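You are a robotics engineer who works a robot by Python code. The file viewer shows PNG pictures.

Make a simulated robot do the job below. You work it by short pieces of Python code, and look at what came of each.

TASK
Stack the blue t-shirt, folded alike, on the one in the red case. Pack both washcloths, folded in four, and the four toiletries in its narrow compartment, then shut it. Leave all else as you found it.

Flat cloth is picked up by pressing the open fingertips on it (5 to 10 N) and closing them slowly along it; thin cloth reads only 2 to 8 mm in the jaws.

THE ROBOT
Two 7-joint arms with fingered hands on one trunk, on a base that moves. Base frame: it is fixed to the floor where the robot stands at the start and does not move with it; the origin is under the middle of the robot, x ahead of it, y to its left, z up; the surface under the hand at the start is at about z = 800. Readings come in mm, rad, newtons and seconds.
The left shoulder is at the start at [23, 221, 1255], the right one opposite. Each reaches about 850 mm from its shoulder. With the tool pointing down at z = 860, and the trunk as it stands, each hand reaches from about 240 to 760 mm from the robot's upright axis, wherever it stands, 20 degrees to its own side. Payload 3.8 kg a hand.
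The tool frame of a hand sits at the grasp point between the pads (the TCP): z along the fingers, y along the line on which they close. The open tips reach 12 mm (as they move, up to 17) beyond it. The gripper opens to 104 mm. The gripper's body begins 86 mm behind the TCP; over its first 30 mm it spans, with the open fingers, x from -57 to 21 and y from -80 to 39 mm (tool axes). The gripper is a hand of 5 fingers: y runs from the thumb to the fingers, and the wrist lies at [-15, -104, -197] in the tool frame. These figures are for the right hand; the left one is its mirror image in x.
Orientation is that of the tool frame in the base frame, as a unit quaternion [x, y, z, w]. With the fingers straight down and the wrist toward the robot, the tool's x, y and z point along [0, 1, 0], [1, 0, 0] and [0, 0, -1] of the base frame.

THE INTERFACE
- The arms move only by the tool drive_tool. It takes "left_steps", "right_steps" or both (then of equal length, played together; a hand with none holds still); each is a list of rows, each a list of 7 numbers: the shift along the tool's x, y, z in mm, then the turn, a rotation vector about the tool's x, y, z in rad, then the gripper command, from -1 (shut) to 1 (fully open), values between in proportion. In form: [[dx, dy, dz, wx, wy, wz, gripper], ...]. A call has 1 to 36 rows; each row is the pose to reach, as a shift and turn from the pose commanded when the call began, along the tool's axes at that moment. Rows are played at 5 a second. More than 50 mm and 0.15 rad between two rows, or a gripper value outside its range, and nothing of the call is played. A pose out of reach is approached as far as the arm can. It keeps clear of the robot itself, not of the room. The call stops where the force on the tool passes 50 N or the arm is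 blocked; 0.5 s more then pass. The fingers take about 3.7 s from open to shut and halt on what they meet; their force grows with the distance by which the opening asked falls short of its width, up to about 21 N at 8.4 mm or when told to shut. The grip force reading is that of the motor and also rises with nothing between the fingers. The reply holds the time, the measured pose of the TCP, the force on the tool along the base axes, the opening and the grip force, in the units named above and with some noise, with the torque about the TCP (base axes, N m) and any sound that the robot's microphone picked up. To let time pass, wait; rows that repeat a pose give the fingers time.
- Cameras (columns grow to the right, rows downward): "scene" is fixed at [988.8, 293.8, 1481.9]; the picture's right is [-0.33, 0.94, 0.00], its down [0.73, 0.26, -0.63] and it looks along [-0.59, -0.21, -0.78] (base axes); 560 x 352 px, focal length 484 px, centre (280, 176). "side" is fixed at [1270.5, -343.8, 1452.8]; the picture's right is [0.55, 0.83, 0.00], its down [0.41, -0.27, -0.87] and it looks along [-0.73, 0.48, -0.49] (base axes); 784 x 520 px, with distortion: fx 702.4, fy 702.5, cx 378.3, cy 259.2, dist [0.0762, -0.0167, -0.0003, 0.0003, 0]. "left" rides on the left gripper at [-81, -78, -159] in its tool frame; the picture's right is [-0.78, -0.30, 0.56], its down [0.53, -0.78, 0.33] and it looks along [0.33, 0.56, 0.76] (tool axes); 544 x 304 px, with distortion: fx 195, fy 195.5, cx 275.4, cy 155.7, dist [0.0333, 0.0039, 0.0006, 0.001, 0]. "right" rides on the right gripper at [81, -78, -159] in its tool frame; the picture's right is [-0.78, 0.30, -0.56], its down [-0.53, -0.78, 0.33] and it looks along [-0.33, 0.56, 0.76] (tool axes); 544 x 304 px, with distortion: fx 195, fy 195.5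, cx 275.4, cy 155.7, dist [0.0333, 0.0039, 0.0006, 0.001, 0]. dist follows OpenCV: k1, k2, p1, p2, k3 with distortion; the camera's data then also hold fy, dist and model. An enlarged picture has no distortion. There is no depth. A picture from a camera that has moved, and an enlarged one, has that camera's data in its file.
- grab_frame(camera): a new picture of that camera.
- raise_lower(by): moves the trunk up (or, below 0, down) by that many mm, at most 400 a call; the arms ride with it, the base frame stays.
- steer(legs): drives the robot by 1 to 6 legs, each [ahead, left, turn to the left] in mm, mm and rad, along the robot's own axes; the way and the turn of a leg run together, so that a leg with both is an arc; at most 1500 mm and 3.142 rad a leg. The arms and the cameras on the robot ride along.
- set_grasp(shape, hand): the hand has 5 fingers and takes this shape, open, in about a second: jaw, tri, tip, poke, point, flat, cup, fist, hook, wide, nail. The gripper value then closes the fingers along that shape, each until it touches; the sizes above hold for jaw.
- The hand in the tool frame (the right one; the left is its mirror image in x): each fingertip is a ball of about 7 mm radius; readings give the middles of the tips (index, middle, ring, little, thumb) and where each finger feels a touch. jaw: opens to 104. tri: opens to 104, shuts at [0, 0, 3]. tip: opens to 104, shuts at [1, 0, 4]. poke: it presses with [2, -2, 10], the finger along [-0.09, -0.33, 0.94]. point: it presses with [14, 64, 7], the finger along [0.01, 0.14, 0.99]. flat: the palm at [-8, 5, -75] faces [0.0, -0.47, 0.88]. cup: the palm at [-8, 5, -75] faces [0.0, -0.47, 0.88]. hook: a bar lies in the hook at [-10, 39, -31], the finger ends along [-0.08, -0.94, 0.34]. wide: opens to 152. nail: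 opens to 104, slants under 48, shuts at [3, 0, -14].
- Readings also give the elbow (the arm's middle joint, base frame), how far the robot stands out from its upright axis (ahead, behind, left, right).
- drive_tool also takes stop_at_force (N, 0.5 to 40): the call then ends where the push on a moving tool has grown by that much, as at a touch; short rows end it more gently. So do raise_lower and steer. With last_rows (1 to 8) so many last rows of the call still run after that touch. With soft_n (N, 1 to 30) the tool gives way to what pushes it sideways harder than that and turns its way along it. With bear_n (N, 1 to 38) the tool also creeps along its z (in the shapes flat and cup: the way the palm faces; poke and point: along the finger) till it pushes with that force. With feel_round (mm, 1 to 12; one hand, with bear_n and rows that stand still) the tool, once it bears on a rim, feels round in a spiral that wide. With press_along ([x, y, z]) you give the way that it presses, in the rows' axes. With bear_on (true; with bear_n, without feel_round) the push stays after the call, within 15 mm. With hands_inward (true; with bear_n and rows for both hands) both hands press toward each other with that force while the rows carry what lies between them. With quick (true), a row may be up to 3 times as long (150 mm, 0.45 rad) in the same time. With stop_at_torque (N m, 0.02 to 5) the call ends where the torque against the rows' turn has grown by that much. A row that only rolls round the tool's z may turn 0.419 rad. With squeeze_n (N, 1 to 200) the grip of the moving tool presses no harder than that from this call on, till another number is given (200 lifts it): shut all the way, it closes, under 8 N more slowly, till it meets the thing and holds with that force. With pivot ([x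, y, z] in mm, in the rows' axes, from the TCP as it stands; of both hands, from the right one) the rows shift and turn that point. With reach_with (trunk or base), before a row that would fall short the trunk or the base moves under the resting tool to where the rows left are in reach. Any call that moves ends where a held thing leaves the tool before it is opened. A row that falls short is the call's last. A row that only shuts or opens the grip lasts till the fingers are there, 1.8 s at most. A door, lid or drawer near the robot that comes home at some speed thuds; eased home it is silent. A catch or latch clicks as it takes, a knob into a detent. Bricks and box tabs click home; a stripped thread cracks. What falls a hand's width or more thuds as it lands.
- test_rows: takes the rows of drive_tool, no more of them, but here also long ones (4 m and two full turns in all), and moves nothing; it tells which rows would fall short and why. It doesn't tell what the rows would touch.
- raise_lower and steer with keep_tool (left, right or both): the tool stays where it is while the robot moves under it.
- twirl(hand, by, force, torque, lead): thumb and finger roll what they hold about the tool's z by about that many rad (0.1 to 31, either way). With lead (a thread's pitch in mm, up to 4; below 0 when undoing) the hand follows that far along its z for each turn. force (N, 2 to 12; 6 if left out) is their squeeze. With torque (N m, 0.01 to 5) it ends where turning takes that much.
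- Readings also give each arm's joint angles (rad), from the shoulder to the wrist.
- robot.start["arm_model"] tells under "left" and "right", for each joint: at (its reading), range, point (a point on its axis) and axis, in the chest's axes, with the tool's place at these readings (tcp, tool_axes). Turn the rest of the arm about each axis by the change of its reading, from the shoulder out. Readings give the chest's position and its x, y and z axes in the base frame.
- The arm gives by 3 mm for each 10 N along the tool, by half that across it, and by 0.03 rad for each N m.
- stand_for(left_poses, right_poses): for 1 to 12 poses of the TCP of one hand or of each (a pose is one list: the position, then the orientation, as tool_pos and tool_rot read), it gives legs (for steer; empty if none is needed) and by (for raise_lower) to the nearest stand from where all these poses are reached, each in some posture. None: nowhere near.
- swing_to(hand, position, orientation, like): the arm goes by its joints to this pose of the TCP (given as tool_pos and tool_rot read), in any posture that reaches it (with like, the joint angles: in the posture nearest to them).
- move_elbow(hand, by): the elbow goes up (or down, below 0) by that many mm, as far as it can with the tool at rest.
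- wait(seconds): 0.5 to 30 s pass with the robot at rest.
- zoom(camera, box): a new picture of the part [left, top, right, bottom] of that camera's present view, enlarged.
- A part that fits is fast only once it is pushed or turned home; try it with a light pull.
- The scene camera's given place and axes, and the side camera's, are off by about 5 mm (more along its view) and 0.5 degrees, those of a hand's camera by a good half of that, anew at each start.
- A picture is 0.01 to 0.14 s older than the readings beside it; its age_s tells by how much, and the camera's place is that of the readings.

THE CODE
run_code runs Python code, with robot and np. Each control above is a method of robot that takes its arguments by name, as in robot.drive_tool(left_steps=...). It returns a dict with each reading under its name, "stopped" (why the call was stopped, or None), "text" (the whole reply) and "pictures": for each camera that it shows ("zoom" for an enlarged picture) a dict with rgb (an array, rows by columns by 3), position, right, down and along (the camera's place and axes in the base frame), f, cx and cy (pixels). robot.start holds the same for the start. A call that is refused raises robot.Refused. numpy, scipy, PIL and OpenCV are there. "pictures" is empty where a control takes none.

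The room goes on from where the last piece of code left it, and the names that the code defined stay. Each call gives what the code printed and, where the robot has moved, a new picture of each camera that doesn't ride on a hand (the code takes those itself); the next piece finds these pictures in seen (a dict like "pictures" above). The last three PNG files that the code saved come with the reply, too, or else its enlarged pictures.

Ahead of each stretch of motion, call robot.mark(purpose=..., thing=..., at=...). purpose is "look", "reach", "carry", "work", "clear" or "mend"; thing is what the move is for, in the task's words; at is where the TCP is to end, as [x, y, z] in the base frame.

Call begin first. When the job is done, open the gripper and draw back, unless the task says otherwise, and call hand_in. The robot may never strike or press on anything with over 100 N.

Request:
begin()

```text
The code runs in /workdir/runs/start0.
time: 0.0
left_tool_pos: [322.9, 355.8, 999.3]
left_tool_rot: [0.708, 0.706, -0.004, 0.001]
left_wrist_force: [0.0, 0.0, 0.0]
left_wrist_torque: [0.0, 0.0, 0.0]
left_finger_gap: 103.7
left_gripper_force: 0.0
left_shape: jaw
left_fingertips: [[-5.9, 58.3, 2.9], [11.1, 58.1, 3.7], [28.0, 60.3, 0.4], [42.6, 56.3, -19.5], [0.5, -58.8, 1.7]]
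left_joint angles: [-0.408, 0.531, 0.634, 2.499, 0.799, -1.538, 0.103]
left_elbow: [-62.0, 384.1, 1025.9]
right_tool_pos: [427.6, -30.1, 1016.2]
right_tool_rot: [0.706, 0.708, 0.003, -0.003]
right_wrist_force: [0.0, 0.0, 0.0]
right_wrist_torque: [0.0, 0.0, 0.0]
right_finger_gap: 103.7
right_gripper_force: 0.0
right_shape: jaw
right_fingertips: [[5.8, 57.6, 3.2], [-11.4, 58.4, 3.7], [-27.4, 59.5, 0.1], [-42.5, 56.8, -18.7], [0.1, -59.1, 1.7]]
right_joint angles: [0.45, 0.099, -0.63, 2.149, -0.058, -1.888, 0.618]
right_elbow: [159.8, -233.0, 996.0]
trunk travel left (down, up): [-327.0, 129.0]
robot x, y, heading: [-0.7, -0.8, -0.003]
stands out: [510.0, 320.0, 450.0, 310.0]
chest position: [-16.8, 0.1, 1256.3]
chest axes: [[0.999, 0.0, -0.0455], [0.0, 1.0, -0.0001], [0.0455, 0.0001, 0.999]]
at 0 s; pictures: scene, side
```

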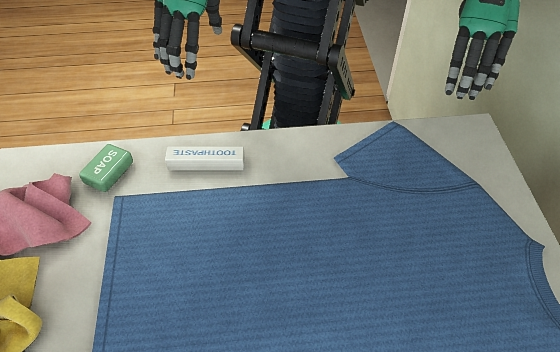

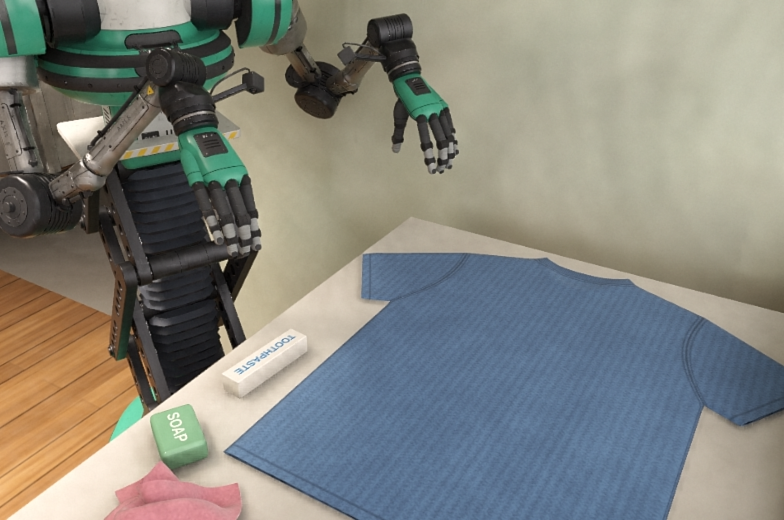

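```python
from PIL import Image
import cv2
print(robot.start.keys())
print(robot.start['arm_model'])
def save(p,name,scale=1):
    im=Image.fromarray(p['rgb'].astype(np.uint8))
    if scale!=1: im=im.resize((int(im.width*scale),int(im.height*scale)),Image.LANCZOS)
    im.save(name)
L=robot.grab_frame(camera='left'); R=robot.grab_frame(camera='right')
print(L.keys())
pl=L['pictures']['left']; pr=R['pictures']['right']
for p in (pl,pr): print({k:v for k,v in p.items() if k!='rgb'})
save(pl,'l.png',2); save(pr,'r.png',2)
```

```text
dict_keys(['stopped', 'text', 'time', 'left_tool_pos', 'left_tool_rot', 'left_wrist_force', 'left_wrist_torque', 'left_finger_gap', 'left_gripper_force', 'left_shape', 'left_fingertips', 'left_joint angles', 'left_elbow', 'right_tool_pos', 'right_tool_rot', 'right_wrist_force', 'right_wrist_torque', 'right_finger_gap', 'right_gripper_force', 'right_shape', 'right_fingertips', 'right_joint angles', 'right_elbow', 'trunk travel left (down, up)', 'robot x, y, heading', 'stands out', 'chest position', 'chest axes', 'pictures', 'arm_model'])
{'left': {'at': [-0.40806, 0.53041, 0.63286, 2.49896, 0.80023, -1.53746, 0.1028], 'range': [[-1.15192, 2.96706], [-0.40143, 2.56563], [-2.56563, 2.56563], [0.03491, 2.51327], [-2.86234, 2.86234], [-2.00713, 2.00713], [-3.00197, 3.00197]], 'point': [[39.9, 152.0, 0.3], [39.9, 221.0, 0.3], [9.9, 265.3, -69.1], [-34.7, 383.8, -232.3], [62.4, 394.5, -183.7], [238.3, 372.3, -48.4], [273.2, 371.9, -90.9]], 'axis': [[0.0, -1.0, -0.0001], [0.9179, 0.0, -0.3968], [0.3423, -0.5059, 0.7918], [0.3811, -0.6955, -0.6092], [-0.7887, 0.0993, -0.6067], [-0.0807, -0.9951, -0.0579], [-0.6354, 0.0066, 0.7722]], 'slides': [False, False, False, False, False, False, False], 'tcp': [351.0, 355.7, -240.9], 'tool_axes': [[0.0015, 1.0, -0.0073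], [0.9991, -0.0012, 0.0427], [0.0427, -0.0074, -0.9991]]}, 'right': {'at': [0.45082, 0.10018, -0.62989, 2.14798, -0.05812, -1.88914, 0.6182], 'range': [[-1.15192, 2.96706], [-0.40143, 2.56563], [-2.56563, 2.56563], [0.03491, 2.51327], [-2.86234, 2.86234], [-2.00713, 2.00713], [-3.00197, 3.00197]], 'point': [[39.9, -152.2, 0.2], [39.9, -221.2, 0.2], [77.8, -230.0, -78.2], [188.8, -233.1, -252.4], [253.1, -168.8, -192.2], [341.0, -47.1, -27.3], [376.1, -46.7, -69.7]], 'axis': [[0.0, -1.0, -0.0001], [-0.9, 0.0, -0.4358], [0.4336, -0.1, -0.8955], [0.4949, -0.8041, 0.3294], [0.3945, 0.5457, 0.7394], [0.4491, -0.8164, 0.3629], [0.638, 0.0086, -0.77]], 'slides': [False, False, False, False, False, False, False], 'tcp': [454.4, -30.1, -219.4], 'tool_axes': [[-0.0034, 1.0, 0.0084], [0.9989, 0.003, 0.0461], [0.0461, 0.0085, -0.9989]]}}
dict_keys(['stopped', 'text', 'taken', 'pictures'])
{'position': array([ 245.2,  275.9, 1159.3]), 'right': array([-0.2985, -0.779 , -0.5513]), 'down': array([-0.7763,  0.5342, -0.3347]), 'along': array([ 0.5552,  0.328 , -0.7643]), 'f': 195.0, 'cx': 275.4, 'cy': 155.7, 'fy': 195.5, 'dist': array([0.0333, 0.0039, 0.0006, 0.001 , 0.    ]), 'model': 'radial', 'age_s': 0.046}
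{'position': array([ 349.1,   49.4, 1176.2]), 'right': array([ 0.2969, -0.7806,  0.55  ]), 'down': array([-0.775 , -0.5335, -0.3389]), 'along': array([ 0.5579, -0.3256, -0.7633]), 'f': 195.0, 'cx': 275.4, 'cy': 155.7, 'fy': 195.5, 'dist': array([0.0333, 0.0039, 0.0006, 0.001 , 0.    ]), 'model': 'radial', 'age_s': 0.045}
at 0 s; pictures: l.png, r.png
```

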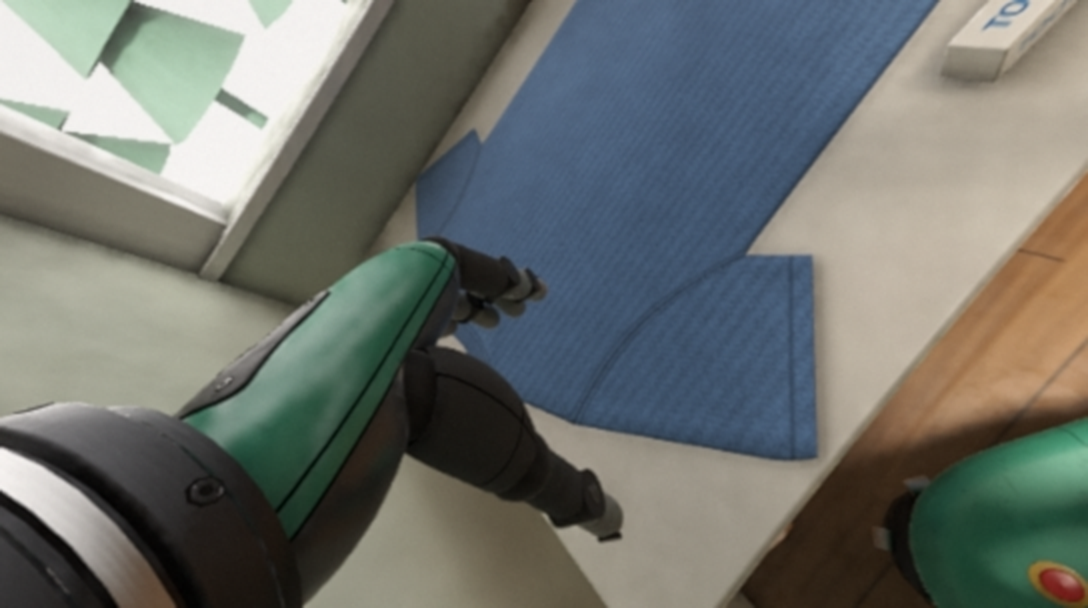

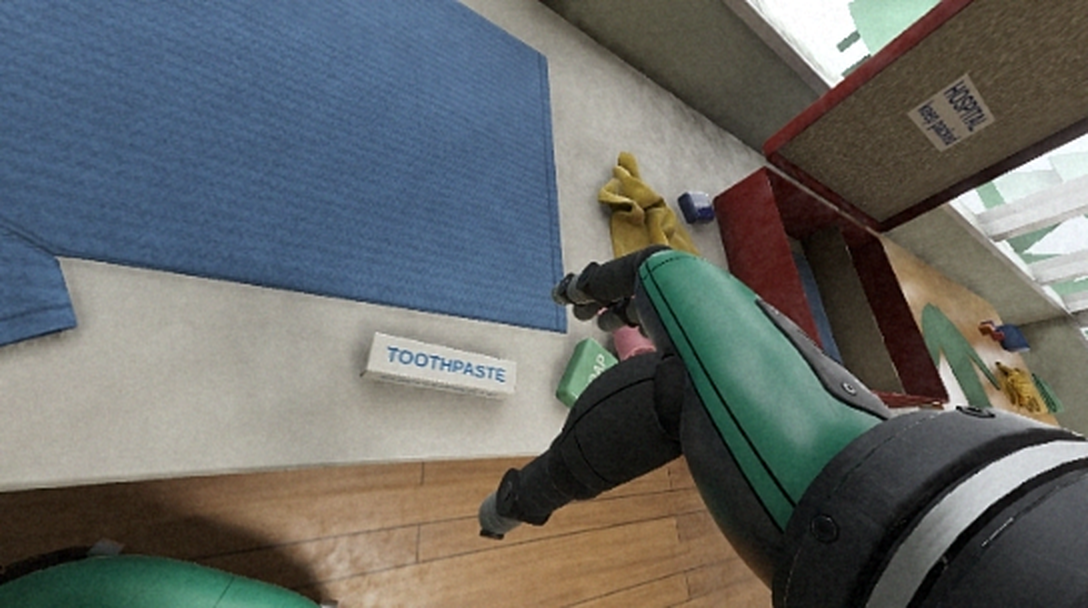

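```python
from scipy.spatial.transform import Rotation as Rot
np.set_printoptions(precision=1,suppress=True,linewidth=160)
def Kof(p):
    return np.array([[p['f'],0,p['cx']],[0,p.get('fy',p['f']),p['cy']],[0,0,1.]])
def Dof(p):
    return np.array(p.get('dist',np.zeros(5)),float) if p.get('dist') is not None else np.zeros(5)
def ray(p,u,v):
    n=cv2.undistortPoints(np.array([[[u,v]]],float),Kof(p),Dof(p))[0,0]
    d=n[0]*np.array(p['right'])+n[1]*np.array(p['down'])+np.array(p['along'])
    return d/np.linalg.norm(d)
def bp(p,u,v,z=800):
    d=ray(p,u,v); o=np.array(p['position']); t=(z-o[2])/d[2]
    return o+t*d
def proj(p,P):
    P=np.asarray(P,float); sh=P.shape; P=P.reshape(-1,3)-np.array(p['position'])
    x=P@np.array(p['right']); y=P@np.array(p['down']); z=P@np.array(p['along'])
    zz=np.where(z>1,z,1); a=x/zz; b=y/zz; r2=a*a+b*b; k=Dof(p)
    rad=1+k[0]*r2+k[1]*r2**2+k[4]*r2**3
    a2=a*rad+2*k[2]*a*b+k[3]*(r2+2*a*a); b2=b*rad+k[2]*(r2+2*b*b)+2*k[3]*a*b
    u=p['f']*a2+p['cx']; v=p.get('fy',p['f'])*b2+p['cy']
    bad=(z<=1)|(r2>4)
    u[bad]=-1e4; v[bad]=-1e4
    return np.stack([u,v],-1).reshape(sh[:-1]+(2,))
def tri(*obs):
    A=np.zeros((3,3)); b=np.zeros(3); rs=[]
    for p,u,v in obs:
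        d=ray(p,u,v); o=np.array(p['position']); M=np.eye(3)-np.outer(d,d); A+=M; b+=M@o; rs.append((M,o))
    X=np.linalg.solve(A,b)
    return X,[round(float(np.linalg.norm(M@(X-o))),1) for M,o in rs]
def topview(p,xr,yr,z=800,s=1.0,grid=50,name=None):
    # picture: up = +x, left = +y
    xs=np.arange(xr[1],xr[0],-1/s); ys=np.arange(yr[1],yr[0],-1/s)
    X,Y=np.meshgrid(xs,ys,indexing='ij'); P=np.stack([X,Y,np.full_like(X,z)],-1)
    uv=proj(p,P).astype(np.float32)
    im=cv2.remap(np.ascontiguousarray(p['rgb'].astype(np.uint8)),uv[...,0],uv[...,1],cv2.INTER_CUBIC)
    if grid:
        ov=im.copy()
        for x in range(int(np.ceil(xr[0]/grid))*grid,int(xr[1]),grid):
            r=int((xr[1]-x)*s); cv2.line(ov,(0,r),(im.shape[1],r),(255,255,0),1)
        for y in range(int(np.ceil(yr[0]/grid))*grid,int(yr[1]),grid):
            c=int((yr[1]-y)*s); cv2.line(ov,(c,0),(c,im.shape[0]),(255,255,0),1)
        im=cv2.addWeighted(ov,0.3,im,0.7,0)
        st=grid if grid*s>=45 else 2*grid
        for x in range(int(np.ceil(xr[0]/st))*st,int(xr[1]),st):
            r=int((xr[1]-x)*s); cv2.putText(im,str(x),(2,r-2),cv2.FONT_HERSHEY_SIMPLEX,0.4,(255,0,0),1,cv2.LINE_AA)
        for y in range(int(np.ceil(yr[0]/st))*st,int(yr[1]),st):
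            c=int((yr[1]-y)*s); cv2.putText(im,str(y),(c+2,12),cv2.FONT_HERSHEY_SIMPLEX,0.4,(255,0,0),1,cv2.LINE_AA)
    if name: Image.fromarray(im).save(name)
    return im
def cam(c): return robot.grab_frame(camera=c)['pictures'][c]
def zoom(c,box): 
    return robot.zoom(camera=c,box=[int(b) for b in box])['pictures']['zoom']
sc0=cam('scene'); sd0=cam('side')
topview(sc0,(200,1300),(-500,700),name='a.png',s=0.9)
topview(sd0,(200,1300),(-500,700),name='b.png',s=0.9)
topview(pr,(200,1300),(-1300,300),name='c.png',s=0.8)
```

```text
at 0 s; pictures: a.png, b.png, c.png
```

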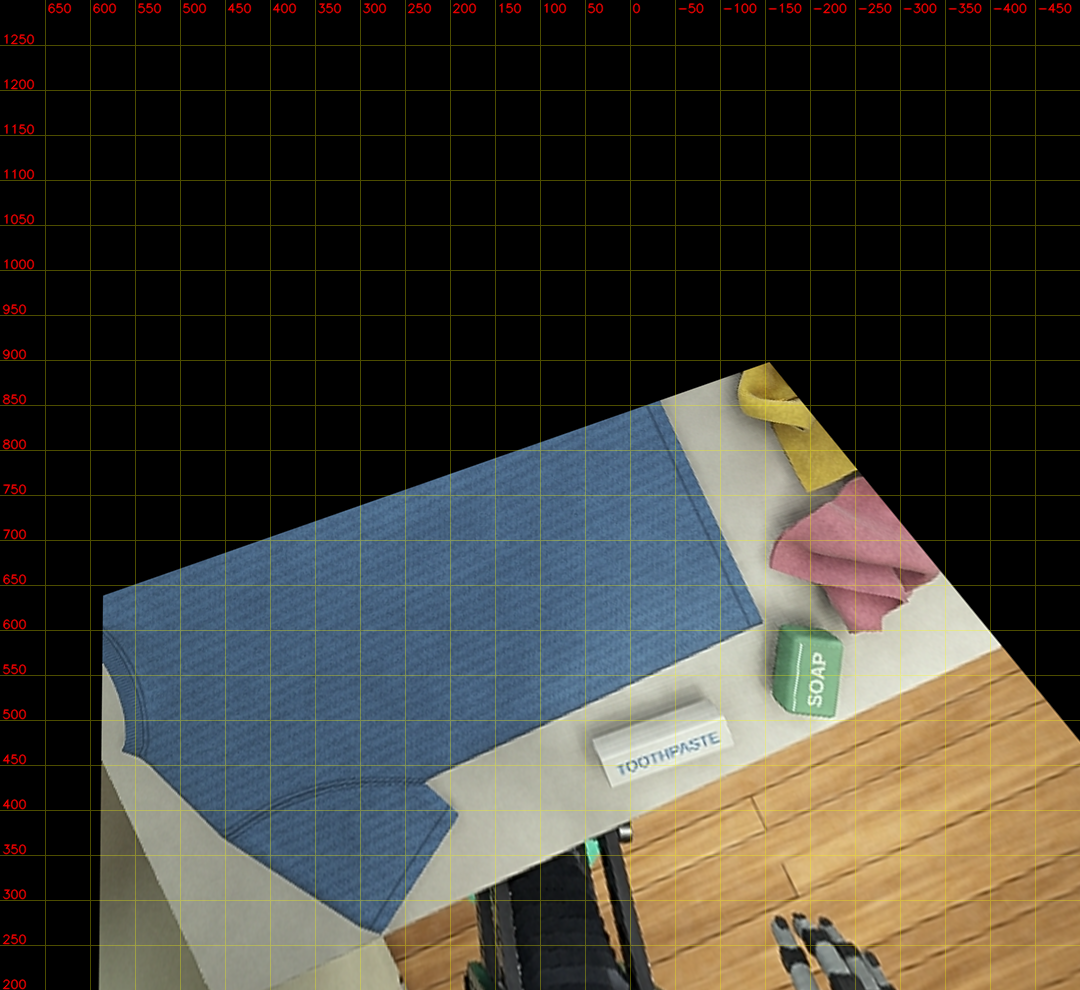

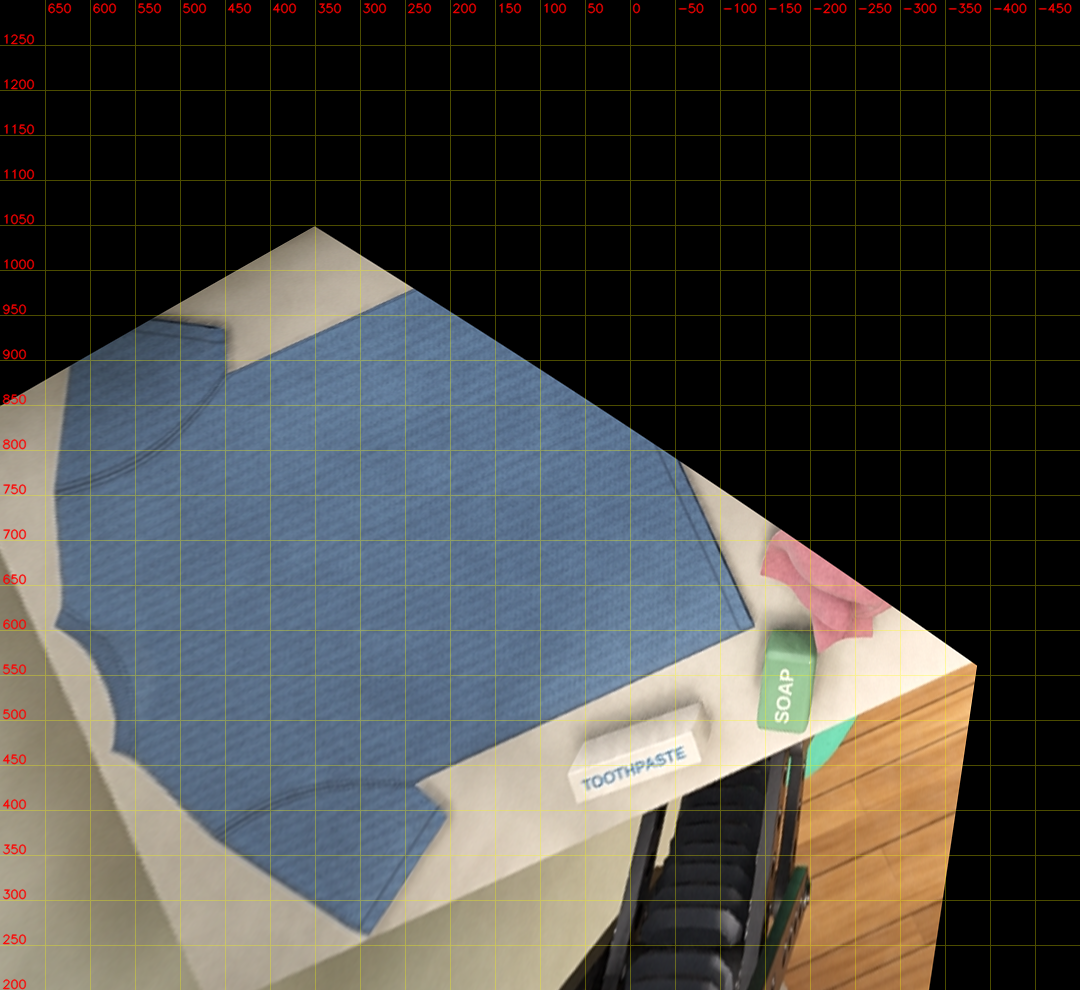

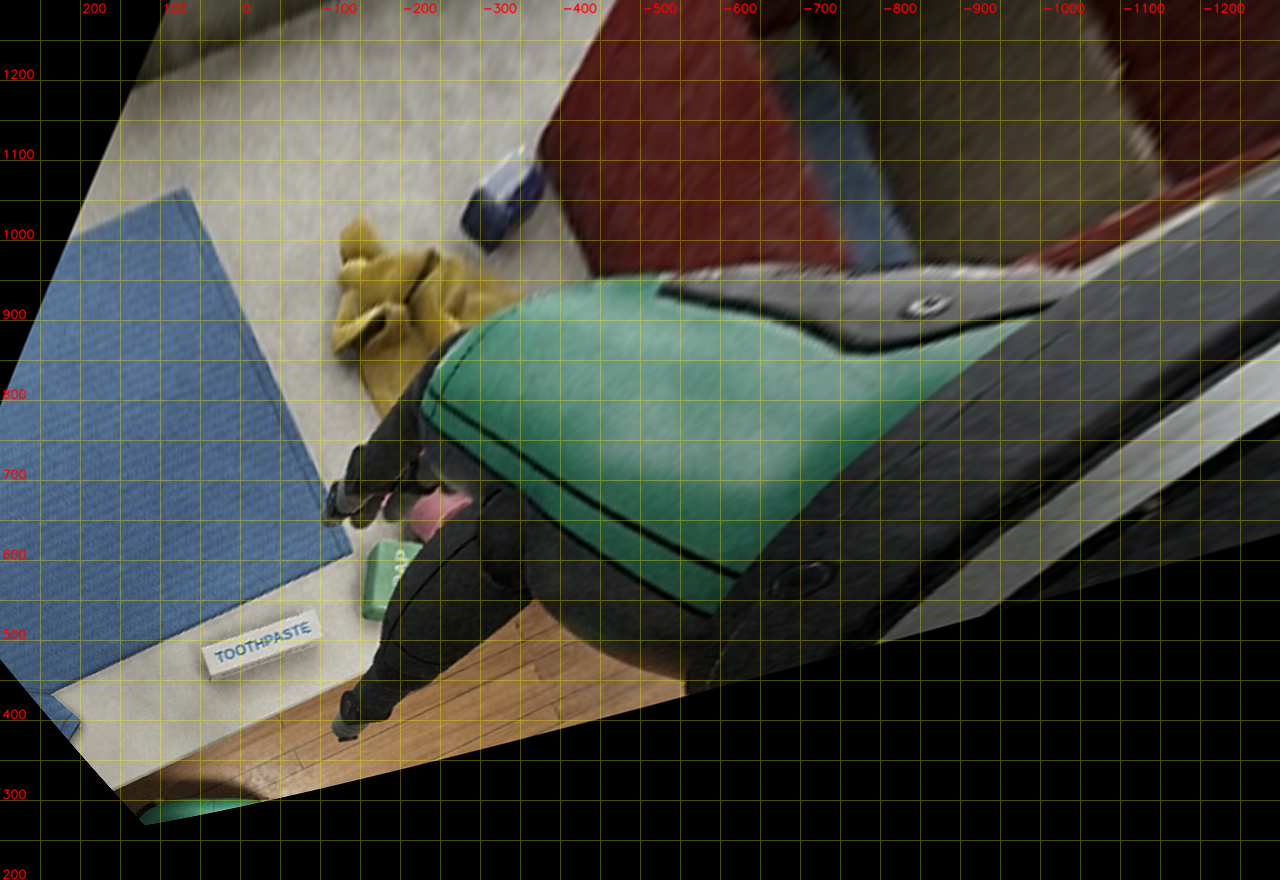

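```python
z1=zoom('right',[340,60,500,220]); save(z1,'a.png',1)
z2=zoom('right',[440,110,544,230]); save(z2,'b.png',1)
z3=zoom('right',[280,50,400,170]); save(z3,'c.png',1)
print(z1['rgb'].shape,{k:v for k,v in z1.items() if k!='rgb'})
```

```text
(307, 544, 3) {'position': array([ 349.1,   49.4, 1176.2]), 'right': array([ 0.3, -0.8,  0.6]), 'down': array([-0.8, -0.5, -0.3]), 'along': array([ 0.6, -0.3, -0.8]), 'f': 379.3, 'cx': 19.3, 'cy': 183.5, 'age_s': 0.045}
at 0 s; pictures: a.png, b.png, c.png
```

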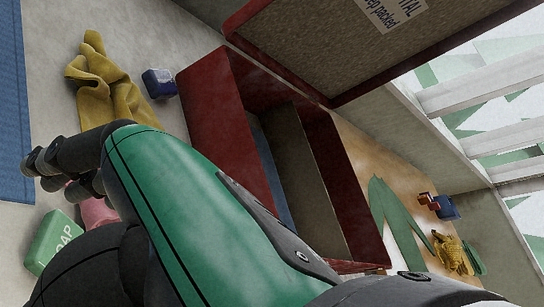

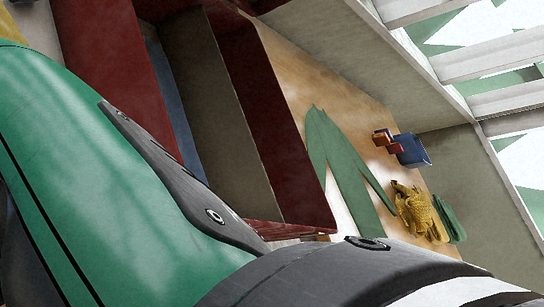

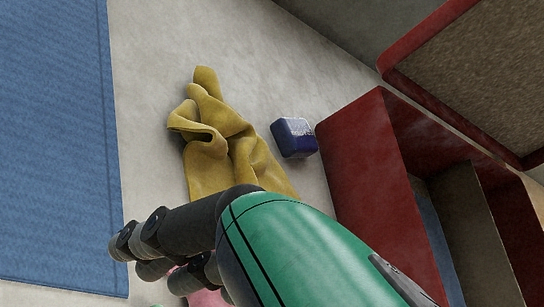

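```python
def virt(p,look,up=(0,0,1),f=400,size=(1000,700),name=None):
    o=np.array(p['position']); a=np.array(look,float)-o; a/=np.linalg.norm(a)
    r=np.cross(a,up); r/=np.linalg.norm(r); d=np.cross(a,r)
    U,V=np.meshgrid(np.arange(size[0])-size[0]/2,np.arange(size[1])-size[1]/2)
    P=o+1000*(a+U[...,None]/f*r+V[...,None]/f*d)
    uv=proj(p,P).astype(np.float32)
    im=cv2.remap(np.ascontiguousarray(p['rgb'].astype(np.uint8)),uv[...,0],uv[...,1],cv2.INTER_CUBIC)
    if name: Image.fromarray(im).save(name)
    return dict(rgb=im,position=o,right=r,down=d,along=a,f=f,cx=size[0]/2,cy=size[1]/2)
v=virt(pr,(900,-550,850),f=700,size=(1200,800),name='a.png')
save(sc0,'b.png',2); save(sd0,'c.png',1.5)
```

```text
at 0 s; pictures: a.png, b.png, c.png
```

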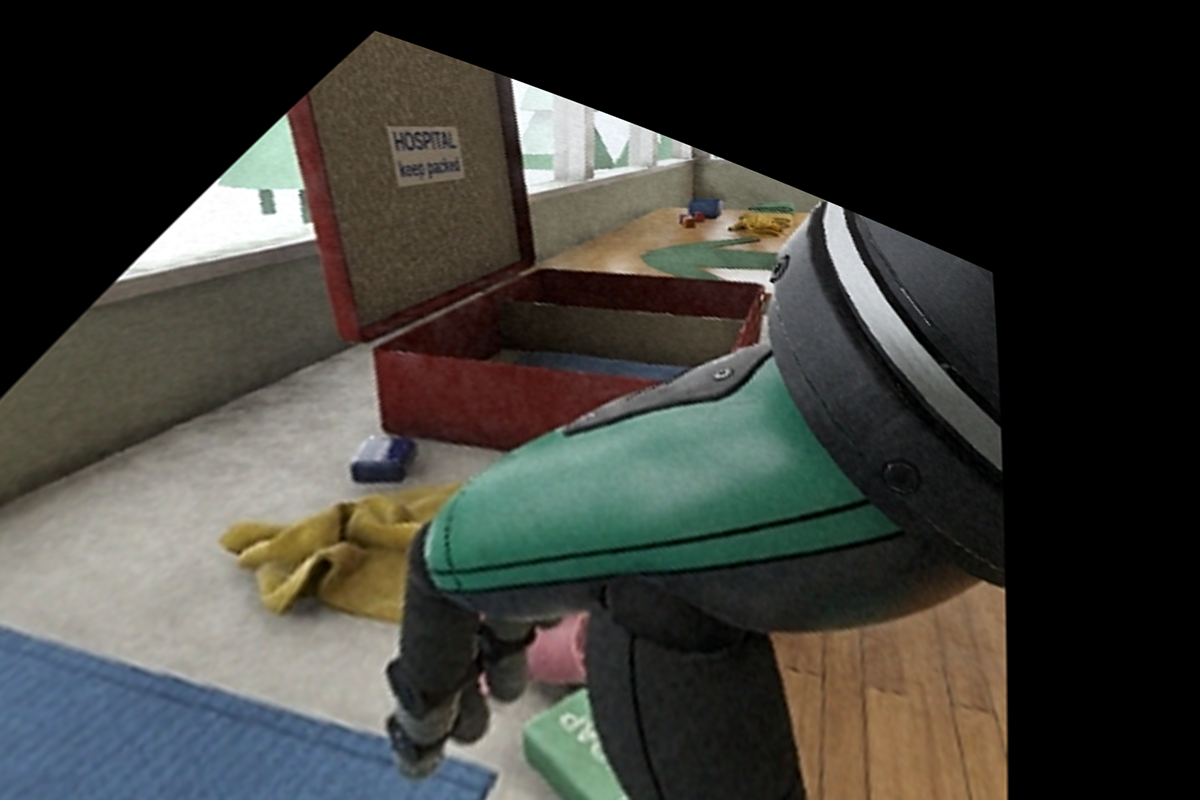

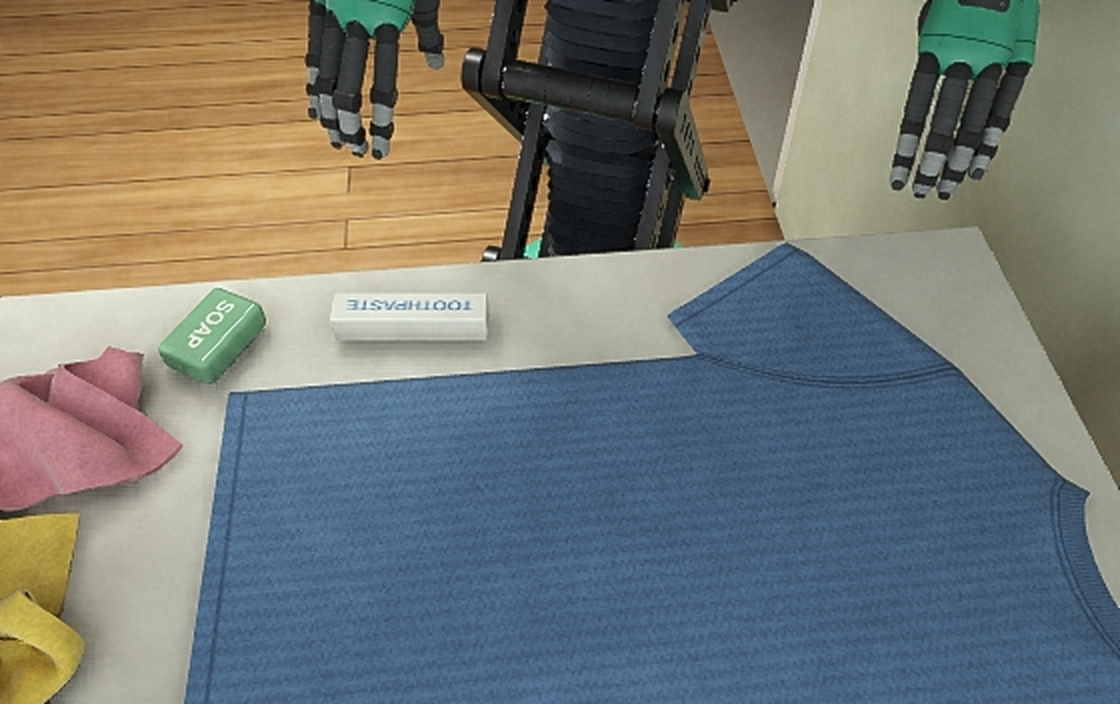

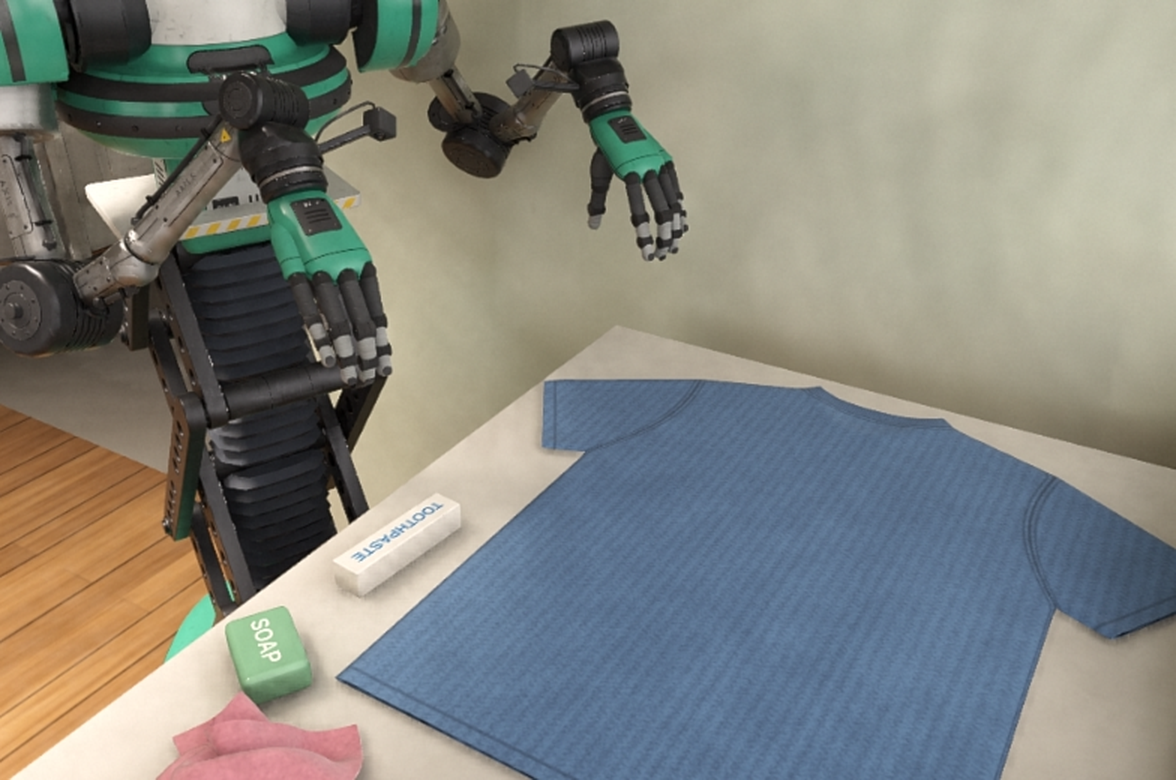

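```python
pts={'hem_near':((229.5,393),(336,678),(567,333),None),
 'pit_near':((697,354),(584,451),(57,257),(748,255)),
 'cuff_near_low':((667,316),(542,448),(77,327),(811,255)),
 'cuff_near_top':((788,242),(543,380),None,(817,458)),
 'shoulder_near':((957,367),(703,380),None,(577,423)),
 'neck_near':((1090,492),(820,386),None,None),
 'table_corner':((977,227),(616,325),None,None)}
for k,(a,b,c,d) in pts.items():
    o=[(sc0,(a[0]+.5)/2-.5,(a[1]+.5)/2-.5),(sd0,(b[0]+.5)/1.5-.5,(b[1]+.5)/1.5-.5)]
    if c: o.append((pr,(c[0]+.5)/2-.5,(c[1]+.5)/2-.5))
    if d: o.append((pl,(d[0]+.5)/2-.5,(d[1]+.5)/2-.5))
    print(k,tri(*o),[bp(*q,z=800)[:2] for q in o])
e1=bp(sc0,0,148.5); e2=bp(sc0,488,113.5); print(e1,e2,np.degrees(np.arctan2(e1[0]-e2[0],e2[1]-e1[1])))
e1=bp(sd0,7,519); e2=bp(sd0,410.5,216.5); print(e1,e2,np.degrees(np.arctan2(e1[0]-e2[0],e2[1]-e1[1])))
```

```text
hem_near (array([ 610.3, -141. ,  803.9]), [2.9, 1.9, 2.1]) [array([ 609.2, -146.4]), array([ 605.7, -137.7]), array([ 610.7, -141.7])]
pit_near (array([432.6, 231. , 804.7]), [2.4, 4.0, 3.1, 4.8]) [array([431.1, 229.2]), array([427.8, 239. ]), array([432.1, 236.2]), array([433.1, 225.9])]
cuff_near_low (array([400.3, 194.4, 805.9]), [2.2, 4.3, 3.1, 3.2]) [array([396.1, 191.5]), array([395.6, 202.2]), array([398.5, 198.6]), array([402.4, 189.7])]
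cuff_near_top (array([268. , 280.1, 807. ]), [1.0, 4.1, 3.8]) [array([261.7, 279.4]), array([257.9, 291.2]), array([266.1, 277.2])]
shoulder_near (array([374.1, 452.4, 802.6]), [2.5, 6.9, 5.8]) [array([368.7, 452.3]), array([372.3, 463.1]), array([371.9, 447.7])]
neck_near (array([476.8, 561.6, 811. ]), [2.6, 2.6]) [array([465.4, 565.5]), array([466.8, 576.3])]
table_corner (array([192.5, 453.3, 810.8]), [1.7, 1.7]) [array([177.2, 455.6]), array([177.5, 465.7])]
[ 582.8 -411.5  800. ] [178.1 455.2 800. ] 25.030085449958758
[ 565.  -378.2  800. ] [177.5 465.7 800. ] 24.663894814700168
at 0 s; pictures: none, as the robot has not moved
```

```python
TH=np.radians(24.85); RT=Rot.from_euler('z',TH).as_matrix()
def B(p): return np.asarray(p,float)@RT.T      # table -> base
def T(p): return np.asarray(p,float)@RT        # base -> table
def tcam(p):
    q=dict(p)
    for k in ('position','right','down','along'): q[k]=T(p[k])
    return q
sc=tcam(sc0); sd=tcam(sd0); prt=tcam(pr); plt_=tcam(pl); vt=tcam(v)
print('wall foot',bp(sc,388,103,0),bp(sc,356,17,0), bp(sd,257/1.5,500/1.5,0))
print('case bottom back-left',bp(vt,384,432,803),'along left wall',bp(vt,500,450,803))
X=bp(vt,384,432,803)
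for z in (900,920,930,940): print(z,bp(vt,375,348,z),bp(vt,541,269,z),bp(vt,764,285,z),bp(vt,660,379,z))
print('table back',bp(vt,0,513,800),bp(vt,355,346,800))
print('far hem',bp(prt,272.5,27,803),'far pit',bp(sd,1056/1.5,608/1.5,803),'far cuff low',bp(sd,1110/1.5,638/1.5,803),'far shoulder',bp(sd,1056/1.5,476/1.5,803),'far neck',bp(sd,945/1.5,419/1.5,803))
print('left cam: far cuff',bp(plt_,474/2,129/2,803),bp(plt_,417/2,180/2,803))
R0=np.array([[0,1,0],[1,0,0],[0,0,-1.]]).T
def ori(yaw=0,pitch=0,roll=0):
    # table frame; yaw: turn to left (deg); pitch>0: fingers lean toward the tool's +y (ahead); roll>0: lean toward tool +x
    return Rot.from_euler('z',yaw,degrees=True).as_matrix()@R0@Rot.from_euler('x',-pitch,degrees=True).as_matrix()@Rot.from_euler('y',roll,degrees=True).as_matrix()
def pose(p,R): return list(B(p))+list(Rot.from_matrix(RT@R).as_quat())
print(ori(0,30))
for a in (750,850,950,1000,1100):
  for pit in (0,30):
    try:
        r=robot.stand_for(left_poses=[pose((a,200,810),ori(0,pit))],right_poses=[pose((a,-350,810),ori(0,pit))])
        print(a,pit,r['text'])
    except Exception as e: print(a,pit,e)
```

```text
wall foot [-539.1  488.4    0. ] [-1216.5   476.6     0. ] [-697.9  530.     0. ]
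case bottom back-left [ 852.3 -798.9  803. ] along left wall [ 687.3 -796.2  803. ]
900 [ 882.1 -842.6  900. ] [  873.  -1390.4   900. ] [  436.  -1377.8   900. ] [ 501.7 -841.1  900. ]
920 [ 842.6 -789.   920. ] [  834.2 -1297.1   920. ] [  428.9 -1285.4   920. ] [ 489.8 -787.5  920. ]
930 [ 822.9 -762.1  930. ] [  814.8 -1250.5   930. ] [  425.3 -1239.2   930. ] [ 483.9 -760.8  930. ]
940 [ 803.2 -735.3  940. ] [  795.4 -1203.8   940. ] [  421.7 -1193.    940. ] [ 477.9 -734.   940. ]
table back [1116.8 -509.8  800. ] [ 1120.3 -1110.1   800. ]
far hem [ 995.8 -382.4  803. ] far pit [992.2  30.6 803. ] far cuff low [1038.2   13.8  803. ] far shoulder [953.7 259.2 803. ] far neck [821.8 319.9 803. ]
left cam: far cuff [1035.4    7.   803. ] [1110.  141.  803.]
[[ 0.   0.9  0.5]
 [ 1.   0.   0. ]
 [ 0.   0.5 -0.9]]
750 0 legs: [[225.0, 0.0, 0.0]]
by: -200.0
750 30 legs: [[75.0, 0.0, 0.0]]
by: -300.0
850 0 legs: [[225.0, 0.0, 0.0], [0.0, 0.0, 0.262]]
by: -200.0
850 30 legs: [[225.0, 0.0, 0.0]]
by: -200.0
950 0 legs: [[300.0, 0.0, 0.0], [0.0, 0.0, 0.262]]
by: -200.0
950 30 legs: [[225.0, 75.0, 0.0], [0.0, 0.0, 0.262]]
by: -200.0
1000 0 legs: [[300.0, 0.0, 0.0], [0.0, 0.0, 0.262]]
by: -200.0
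1000 30 legs: [[300.0, 0.0, 0.0], [0.0, 0.0, 0.262]]
by: -200.0
1100 0 legs: None
by: None
1100 30 legs: [[300.0, 0.0, 0.0], [0.0, 0.0, 0.524]]
by: -200.0
at 0 s; pictures: scene, side
```

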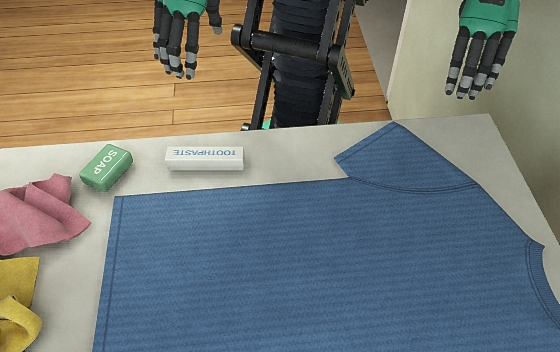

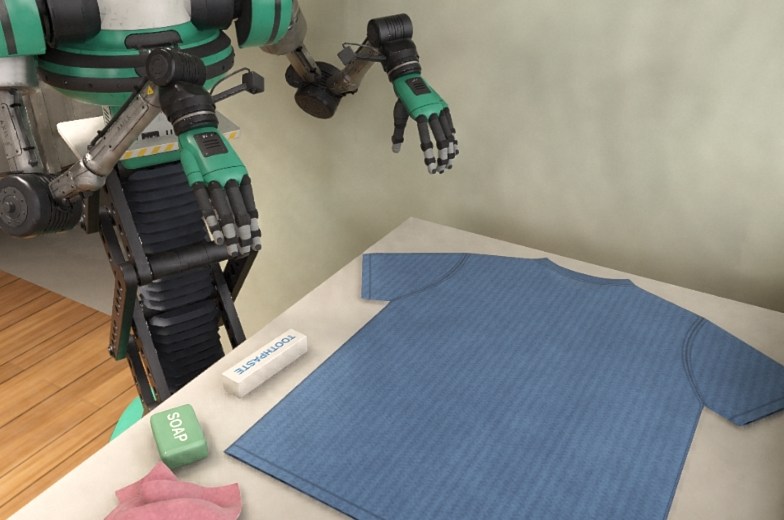

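```python
z1=zoom('side',[40,60,330,450]); save(z1,'a.png',1.6)
z2=zoom('scene',[200,0,400,140]); save(z2,'b.png',1.6)
print(tri((sc0,470/2,70/2),(sd0,190/1.5,415/1.5)))
print(tri((sc0,505/2,75/2),(sd0,225/1.5,402/1.5)))
AM=robot.start['arm_model']
def fk_chest(side,q):
    m=AM[side]; Rm=np.eye(3); t=np.zeros(3); pts=[]; axs=[]
    for i in range(7):
        p=np.array(m['point'][i]); ax=np.array(m['axis'][i]); ax=ax/np.linalg.norm(ax)
        pts.append(Rm@p+t); axs.append(Rm@ax)
        Ri=Rot.from_rotvec(ax*(q[i]-m['at'][i])).as_matrix()
        t=Rm@(p-Ri@p)+t; Rm=Rm@Ri
    return Rm@np.array(m['tcp'])+t, Rm@np.array(m['tool_axes']).T, np.array(pts), np.array(axs)
for s in ('left','right'):
    p,Rm,pts,axs=fk_chest(s,robot.start[s+'_joint angles'])
    C=np.array(robot.start['chest axes']).T; c=np.array(robot.start['chest position'])
    print(C@p+c,Rot.from_matrix(C@Rm).as_quat()*1000); print(pts@C.T+c)
p,Rm,pts,axs=fk_chest('right',np.zeros(7)); print(p,Rm,pts,axs)
```

```text
(array([ 127.4, -117.6,  818.4]), [1.5, 1.5])
(array([125.3, -75.2, 820.9]), [0.9, 0.9])
[322.9 356.5 999.9] [707.  707.2  -2.9   1.1]
[[  23.1  152.1 1254.8]
 [  23.1  221.1 1254.8]
 [ -10.   265.4 1186.8]
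 [ -62.   384.  1025.9]
 [  37.2  394.8 1070.1]
 [ 219.   372.6 1197.3]
 [ 251.9  372.3 1153.3]]
[ 426.9  -29.3 1016.7] [705.5 708.7   4.2  -3.2]
[[  23.1 -152.1 1254.7]
 [  23.1 -221.1 1254.7]
 [  57.3 -229.8 1174.6]
 [ 160.1 -232.7  995.5]
 [ 227.  -168.4 1052.8]
 [ 322.2  -46.9 1213.7]
 [ 355.4  -46.3 1169.8]]
[   4.7 -206.2 -840.1] [[ 0.   0.8 -0.6]
 [ 1.  -0.   0. ]
 [-0.  -0.6 -0.8]] [[  39.9 -152.2    0.2]
 [  39.9 -221.2    0.2]
 [  39.9 -221.2  -87.3]
 [  69.5 -221.3 -291.8]
 [  39.9 -221.2 -396.7]
 [  40.  -221.2 -619.7]
 [  40.  -221.2 -674.8]] [[ 0. -1. -0.]
 [-1. -0. -0.]
 [ 0.  0. -1.]
 [-0. -1. -0.]
 [ 0.  0. -1.]
 [-0. -1. -0.]
 [ 0. -0. -1.]]
at 0 s; pictures: a.png, b.png
```

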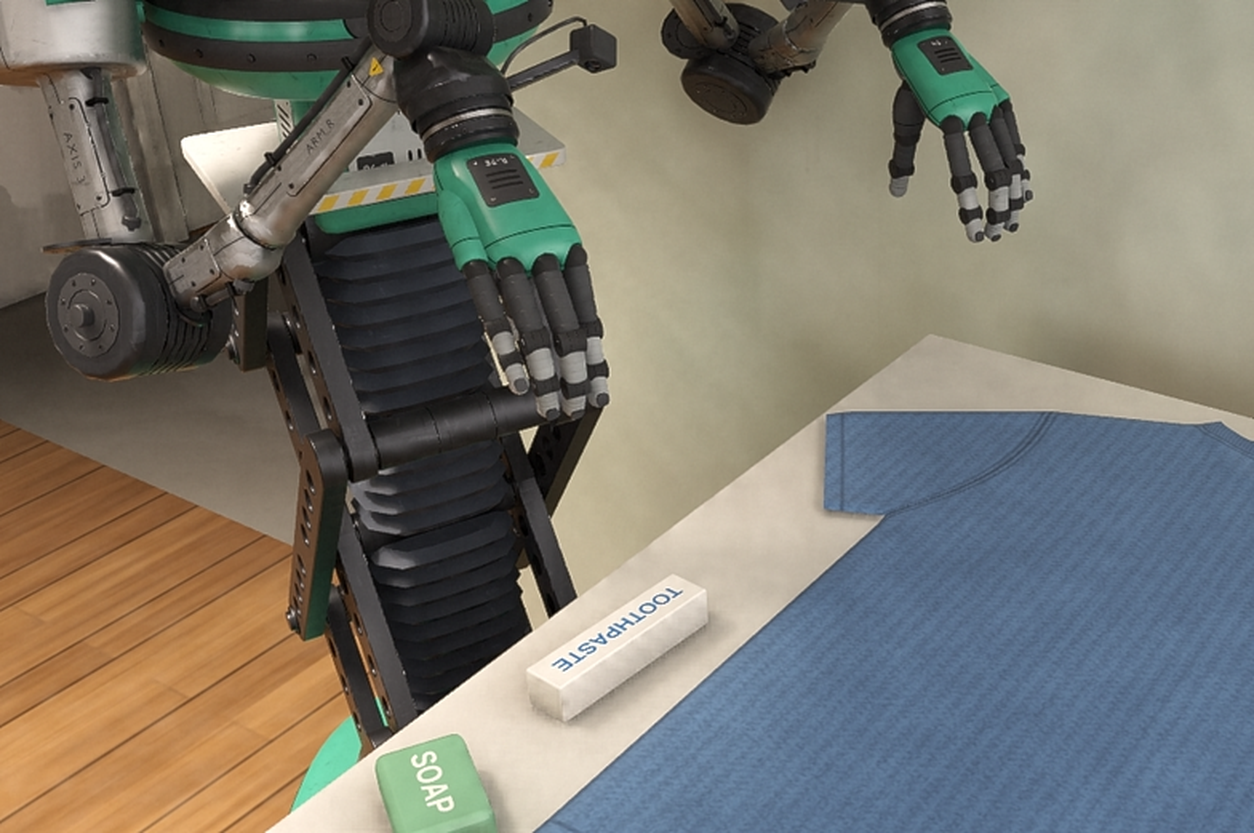

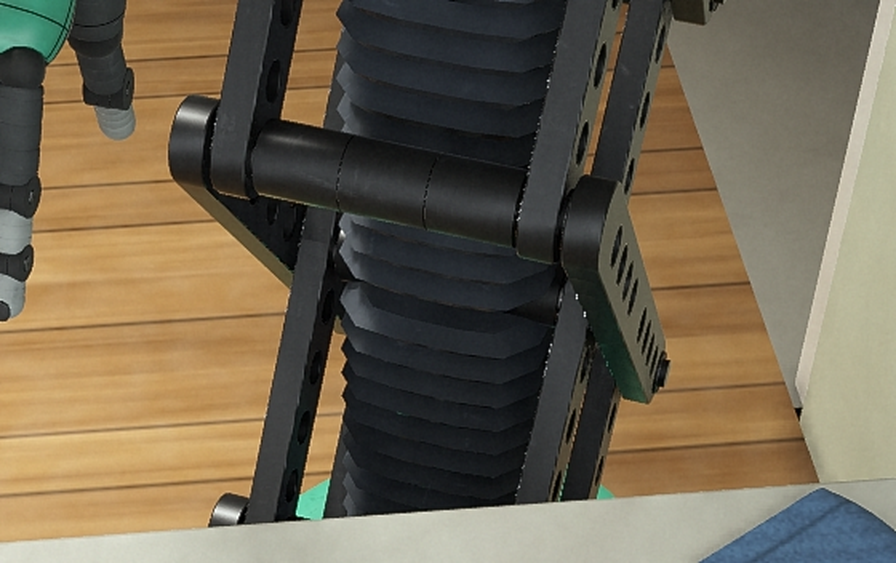

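```python
from scipy.spatial.transform import Slerp
ST=dict(robot.start)
def upd(r):
    for k,v in r.items():
        if k!='pictures': ST[k]=v
    return r
def cur(side):
    return T(ST[side+'_tool_pos']), RT.T@Rot.from_quat(ST[side+'_tool_rot']).as_matrix()
def row(p0,R0_,p,R,g):
    return list(map(float,R0_.T@(np.asarray(p,float)-p0)))+list(map(float,Rot.from_matrix(R0_.T@R).as_rotvec()))+[float(g)]
p0,Rr=cur('right')
for x in (700,750,800,850,900,950):
    r=robot.test_rows(right_steps=[row(p0,Rr,T((x,-260,810)),ori(-24.85),1)])
    print(x,r['text'])
```

```text
700 right hand would fall short: row 1 (row 1: the arm is stretched; short by 3.0 mm and 0.0 rad; the last pose is in reach with the trunk moved by -100.0 mm; with reach_with the robot looks for a place from which the rows are in reach)
right fingertips at the last pose, as now bent (base frame): [[758.0, -254.0, 808.0], [759.0, -271.0, 807.0], [759.0, -288.0, 811.0], [757.0, -303.0, 830.0], [641.0, -260.0, 808.0]]
750 right hand would fall short: row 1 (row 1: the arm is stretched; short by 56.0 mm and 0.0 rad; the last pose is in reach with the trunk moved by -200.0 mm; with reach_with the robot looks for a place from which the rows are in reach)
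right fingertips at the last pose, as now bent (base frame): [[808.0, -254.0, 808.0], [809.0, -271.0, 807.0], [809.0, -288.0, 811.0], [807.0, -303.0, 830.0], [691.0, -260.0, 808.0]]
800 right hand would fall short: row 1 (row 1: the arm is stretched; short by 107.0 mm and 0.0 rad; the last pose is in reach with the trunk moved by -300.0 mm; with reach_with the robot looks for a place from which the rows are in reach)
right fingertips at the last pose, as now bent (base frame): [[858.0, -254.0, 808.0], [859.0, -271.0, 807.0], [859.0, -288.0, 811.0], [857.0, -303.0, 830.0], [741.0, -260.0, 809.0]]
850 right hand would fall short: row 1 (row 1: the arm is stretched; short by 159.0 mm and 0.0 rad; the last pose is in reach with the trunk moved by -300.0 mm; with reach_with the robot looks for a place from which the rows are in reach)
right fingertips at the last pose, as now bent (base frame): [[908.0, -254.0, 808.0], [909.0, -271.0, 807.0], [909.0, -288.0, 811.0], [907.0, -303.0, 830.0], [791.0, -260.0, 809.0]]
900 right hand would fall short: row 1 (row 1: the arm is stretched; short by 208.0 mm and 0.0 rad; no clear posture reaches the last pose from here; it does with the base 100.0 mm ahead and 0.0 to the left and the trunk moved by -300.0; with reach_with the robot looks for a place from which the rows are in reach)
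right fingertips at the last pose, as now bent (base frame): [[958.0, -254.0, 808.0], [959.0, -271.0, 807.0], [959.0, -288.0, 811.0], [957.0, -303.0, 830.0], [841.0, -260.0, 809.0]]
950 right hand would fall short: row 1 (row 1: the arm is stretched; short by 257.0 mm and 0.0 rad; no clear posture reaches the last pose from here; it does with the base 200.0 mm ahead and 0.0 to the left and the trunk moved by -300.0; with reach_with the robot looks for a place from which the rows are in reach)
right fingertips at the last pose, as now bent (base frame): [[1008.0, -254.0, 808.0], [1009.0, -271.0, 807.0], [1009.0, -288.0, 811.0], [1007.0, -303.0, 830.0], [891.0, -260.0, 809.0]]
at 0 s; pictures: scene, side
```

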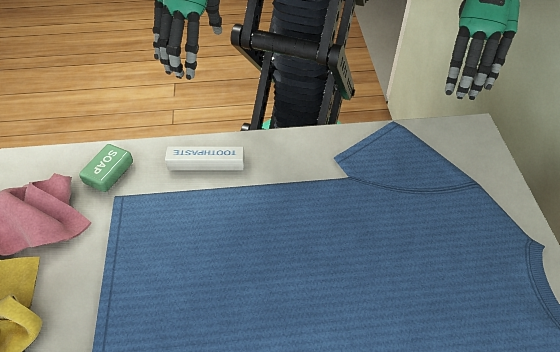

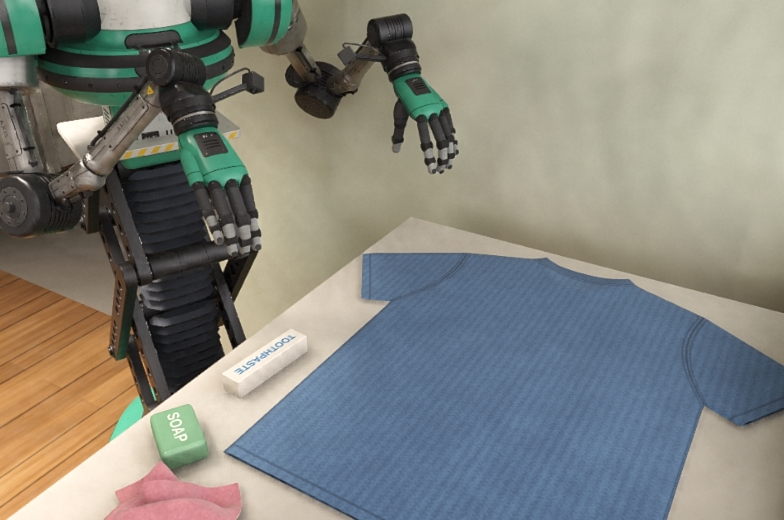

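```python
def leg_to(a,b,hd=0.0):
    x,y,h=ST['robot x, y, heading']; tgt=B((a,b,0))[:2]; phi=TH+hd-h
    d=Rot.from_euler('z',-h).as_matrix()[:2,:2]@(tgt-np.array([x,y]))
    if abs(phi)>1e-4:
        V=np.array([[np.sin(phi),-(1-np.cos(phi))],[1-np.cos(phi),np.sin(phi)]])/phi; d=np.linalg.solve(V,d)
    return [float(d[0]),float(d[1]),float(phi)]
def status(r=None):
    x,y,h=ST['robot x, y, heading']
    print('t',ST['time'],'stopped:',ST.get('stopped'),'| stand',T((x,y,0))[:2],'hd %.3f'%(h-TH),'chest',T(ST['chest position']),'pitch %.3f'%(-ST['chest axes'][0][2]),'out',ST['stands out'])
    for s in ('left','right'):
        p,R=cur(s)
        print(' ',s,p,'z',np.round(R[:,2]*100),'y',np.round(R[:,1]*100),'F',T(ST[s+'_wrist_force']),'gap',ST[s+'_finger_gap'],'grip',ST[s+'_gripper_force'],'elbow',T(ST[s+'_elbow']))
lg=leg_to(120,-90); print(lg)
robot.mark(purpose='reach',thing='blue t-shirt',at=[545,120,1016])
r=upd(robot.steer(legs=[lg])); print(r['text']); status()
```

```text
[138.6004782573606, -61.725195419344125, 0.43671431912059094]
time: 2.1
left_tool_pos: [292.3, 428.7, 999.3]
left_tool_rot: [0.54, 0.842, -0.003, 0.002]
left_wrist_force: [0.1, 0.1, 0.3]
left_wrist_torque: [-0.02, 0.04, -0.01]
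left_finger_gap: 103.7
left_gripper_force: 0.1
left_shape: jaw
left_fingertips: [[-5.9, 58.3, 2.9], [11.1, 58.1, 3.7], [28.0, 60.3, 0.4], [42.6, 56.3, -19.5], [0.5, -58.8, 1.7]]
left_joint angles: [-0.408, 0.531, 0.634, 2.499, 0.799, -1.538, 0.103]
left_elbow: [-70.0, 293.0, 1025.9]
right_tool_pos: [548.7, 122.1, 1015.8]
right_tool_rot: [0.538, 0.843, 0.002, -0.004]
right_wrist_force: [0.1, 0.0, 0.0]
right_wrist_torque: [-0.01, 0.0, 0.0]
right_finger_gap: 103.7
right_gripper_force: 0.0
right_shape: jaw
right_fingertips: [[5.8, 57.6, 3.2], [-11.4, 58.4, 3.7], [-27.4, 59.5, 0.1], [-42.5, 56.8, -18.7], [0.1, -59.1, 1.7]]
right_joint angles: [0.45, 0.099, -0.63, 2.149, -0.058, -1.888, 0.618]
right_elbow: [390.2, -173.9, 996.0]
trunk travel left (down, up): [-327.0, 129.0]
robot x, y, heading: [144.3, -31.3, 0.429]
stands out: [510.0, 380.0, 450.0, 330.0]
chest position: [133.1, -36.7, 1256.3]
chest axes: [[0.907, 0.4186, -0.0464], [-0.4191, 0.908, 0.0002], [0.0422, 0.0192, 0.9989]]
t 2.1 stopped: None | stand [117.8 -89. ] hd -0.005 chest [ 105.4  -89.2 1256.3] pitch 0.046 out [510.0, 380.0, 450.0, 330.0]
  left [445.4 266.2 999.3] z [  -0.   -1. -100.] y [100.  -0.  -0.] F [0.1 0.  0.3] gap 103.7 grip 0.1 elbow [  59.6  295.3 1025.9]
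  right [ 549.2 -119.8 1015.8] z [  -0.    1. -100.] y [100.   0.  -0.] F [ 0.1 -0.   0. ] gap 103.7 grip 0.0 elbow [ 281.  -321.8  996. ]
at 2 s; pictures: scene, side
```

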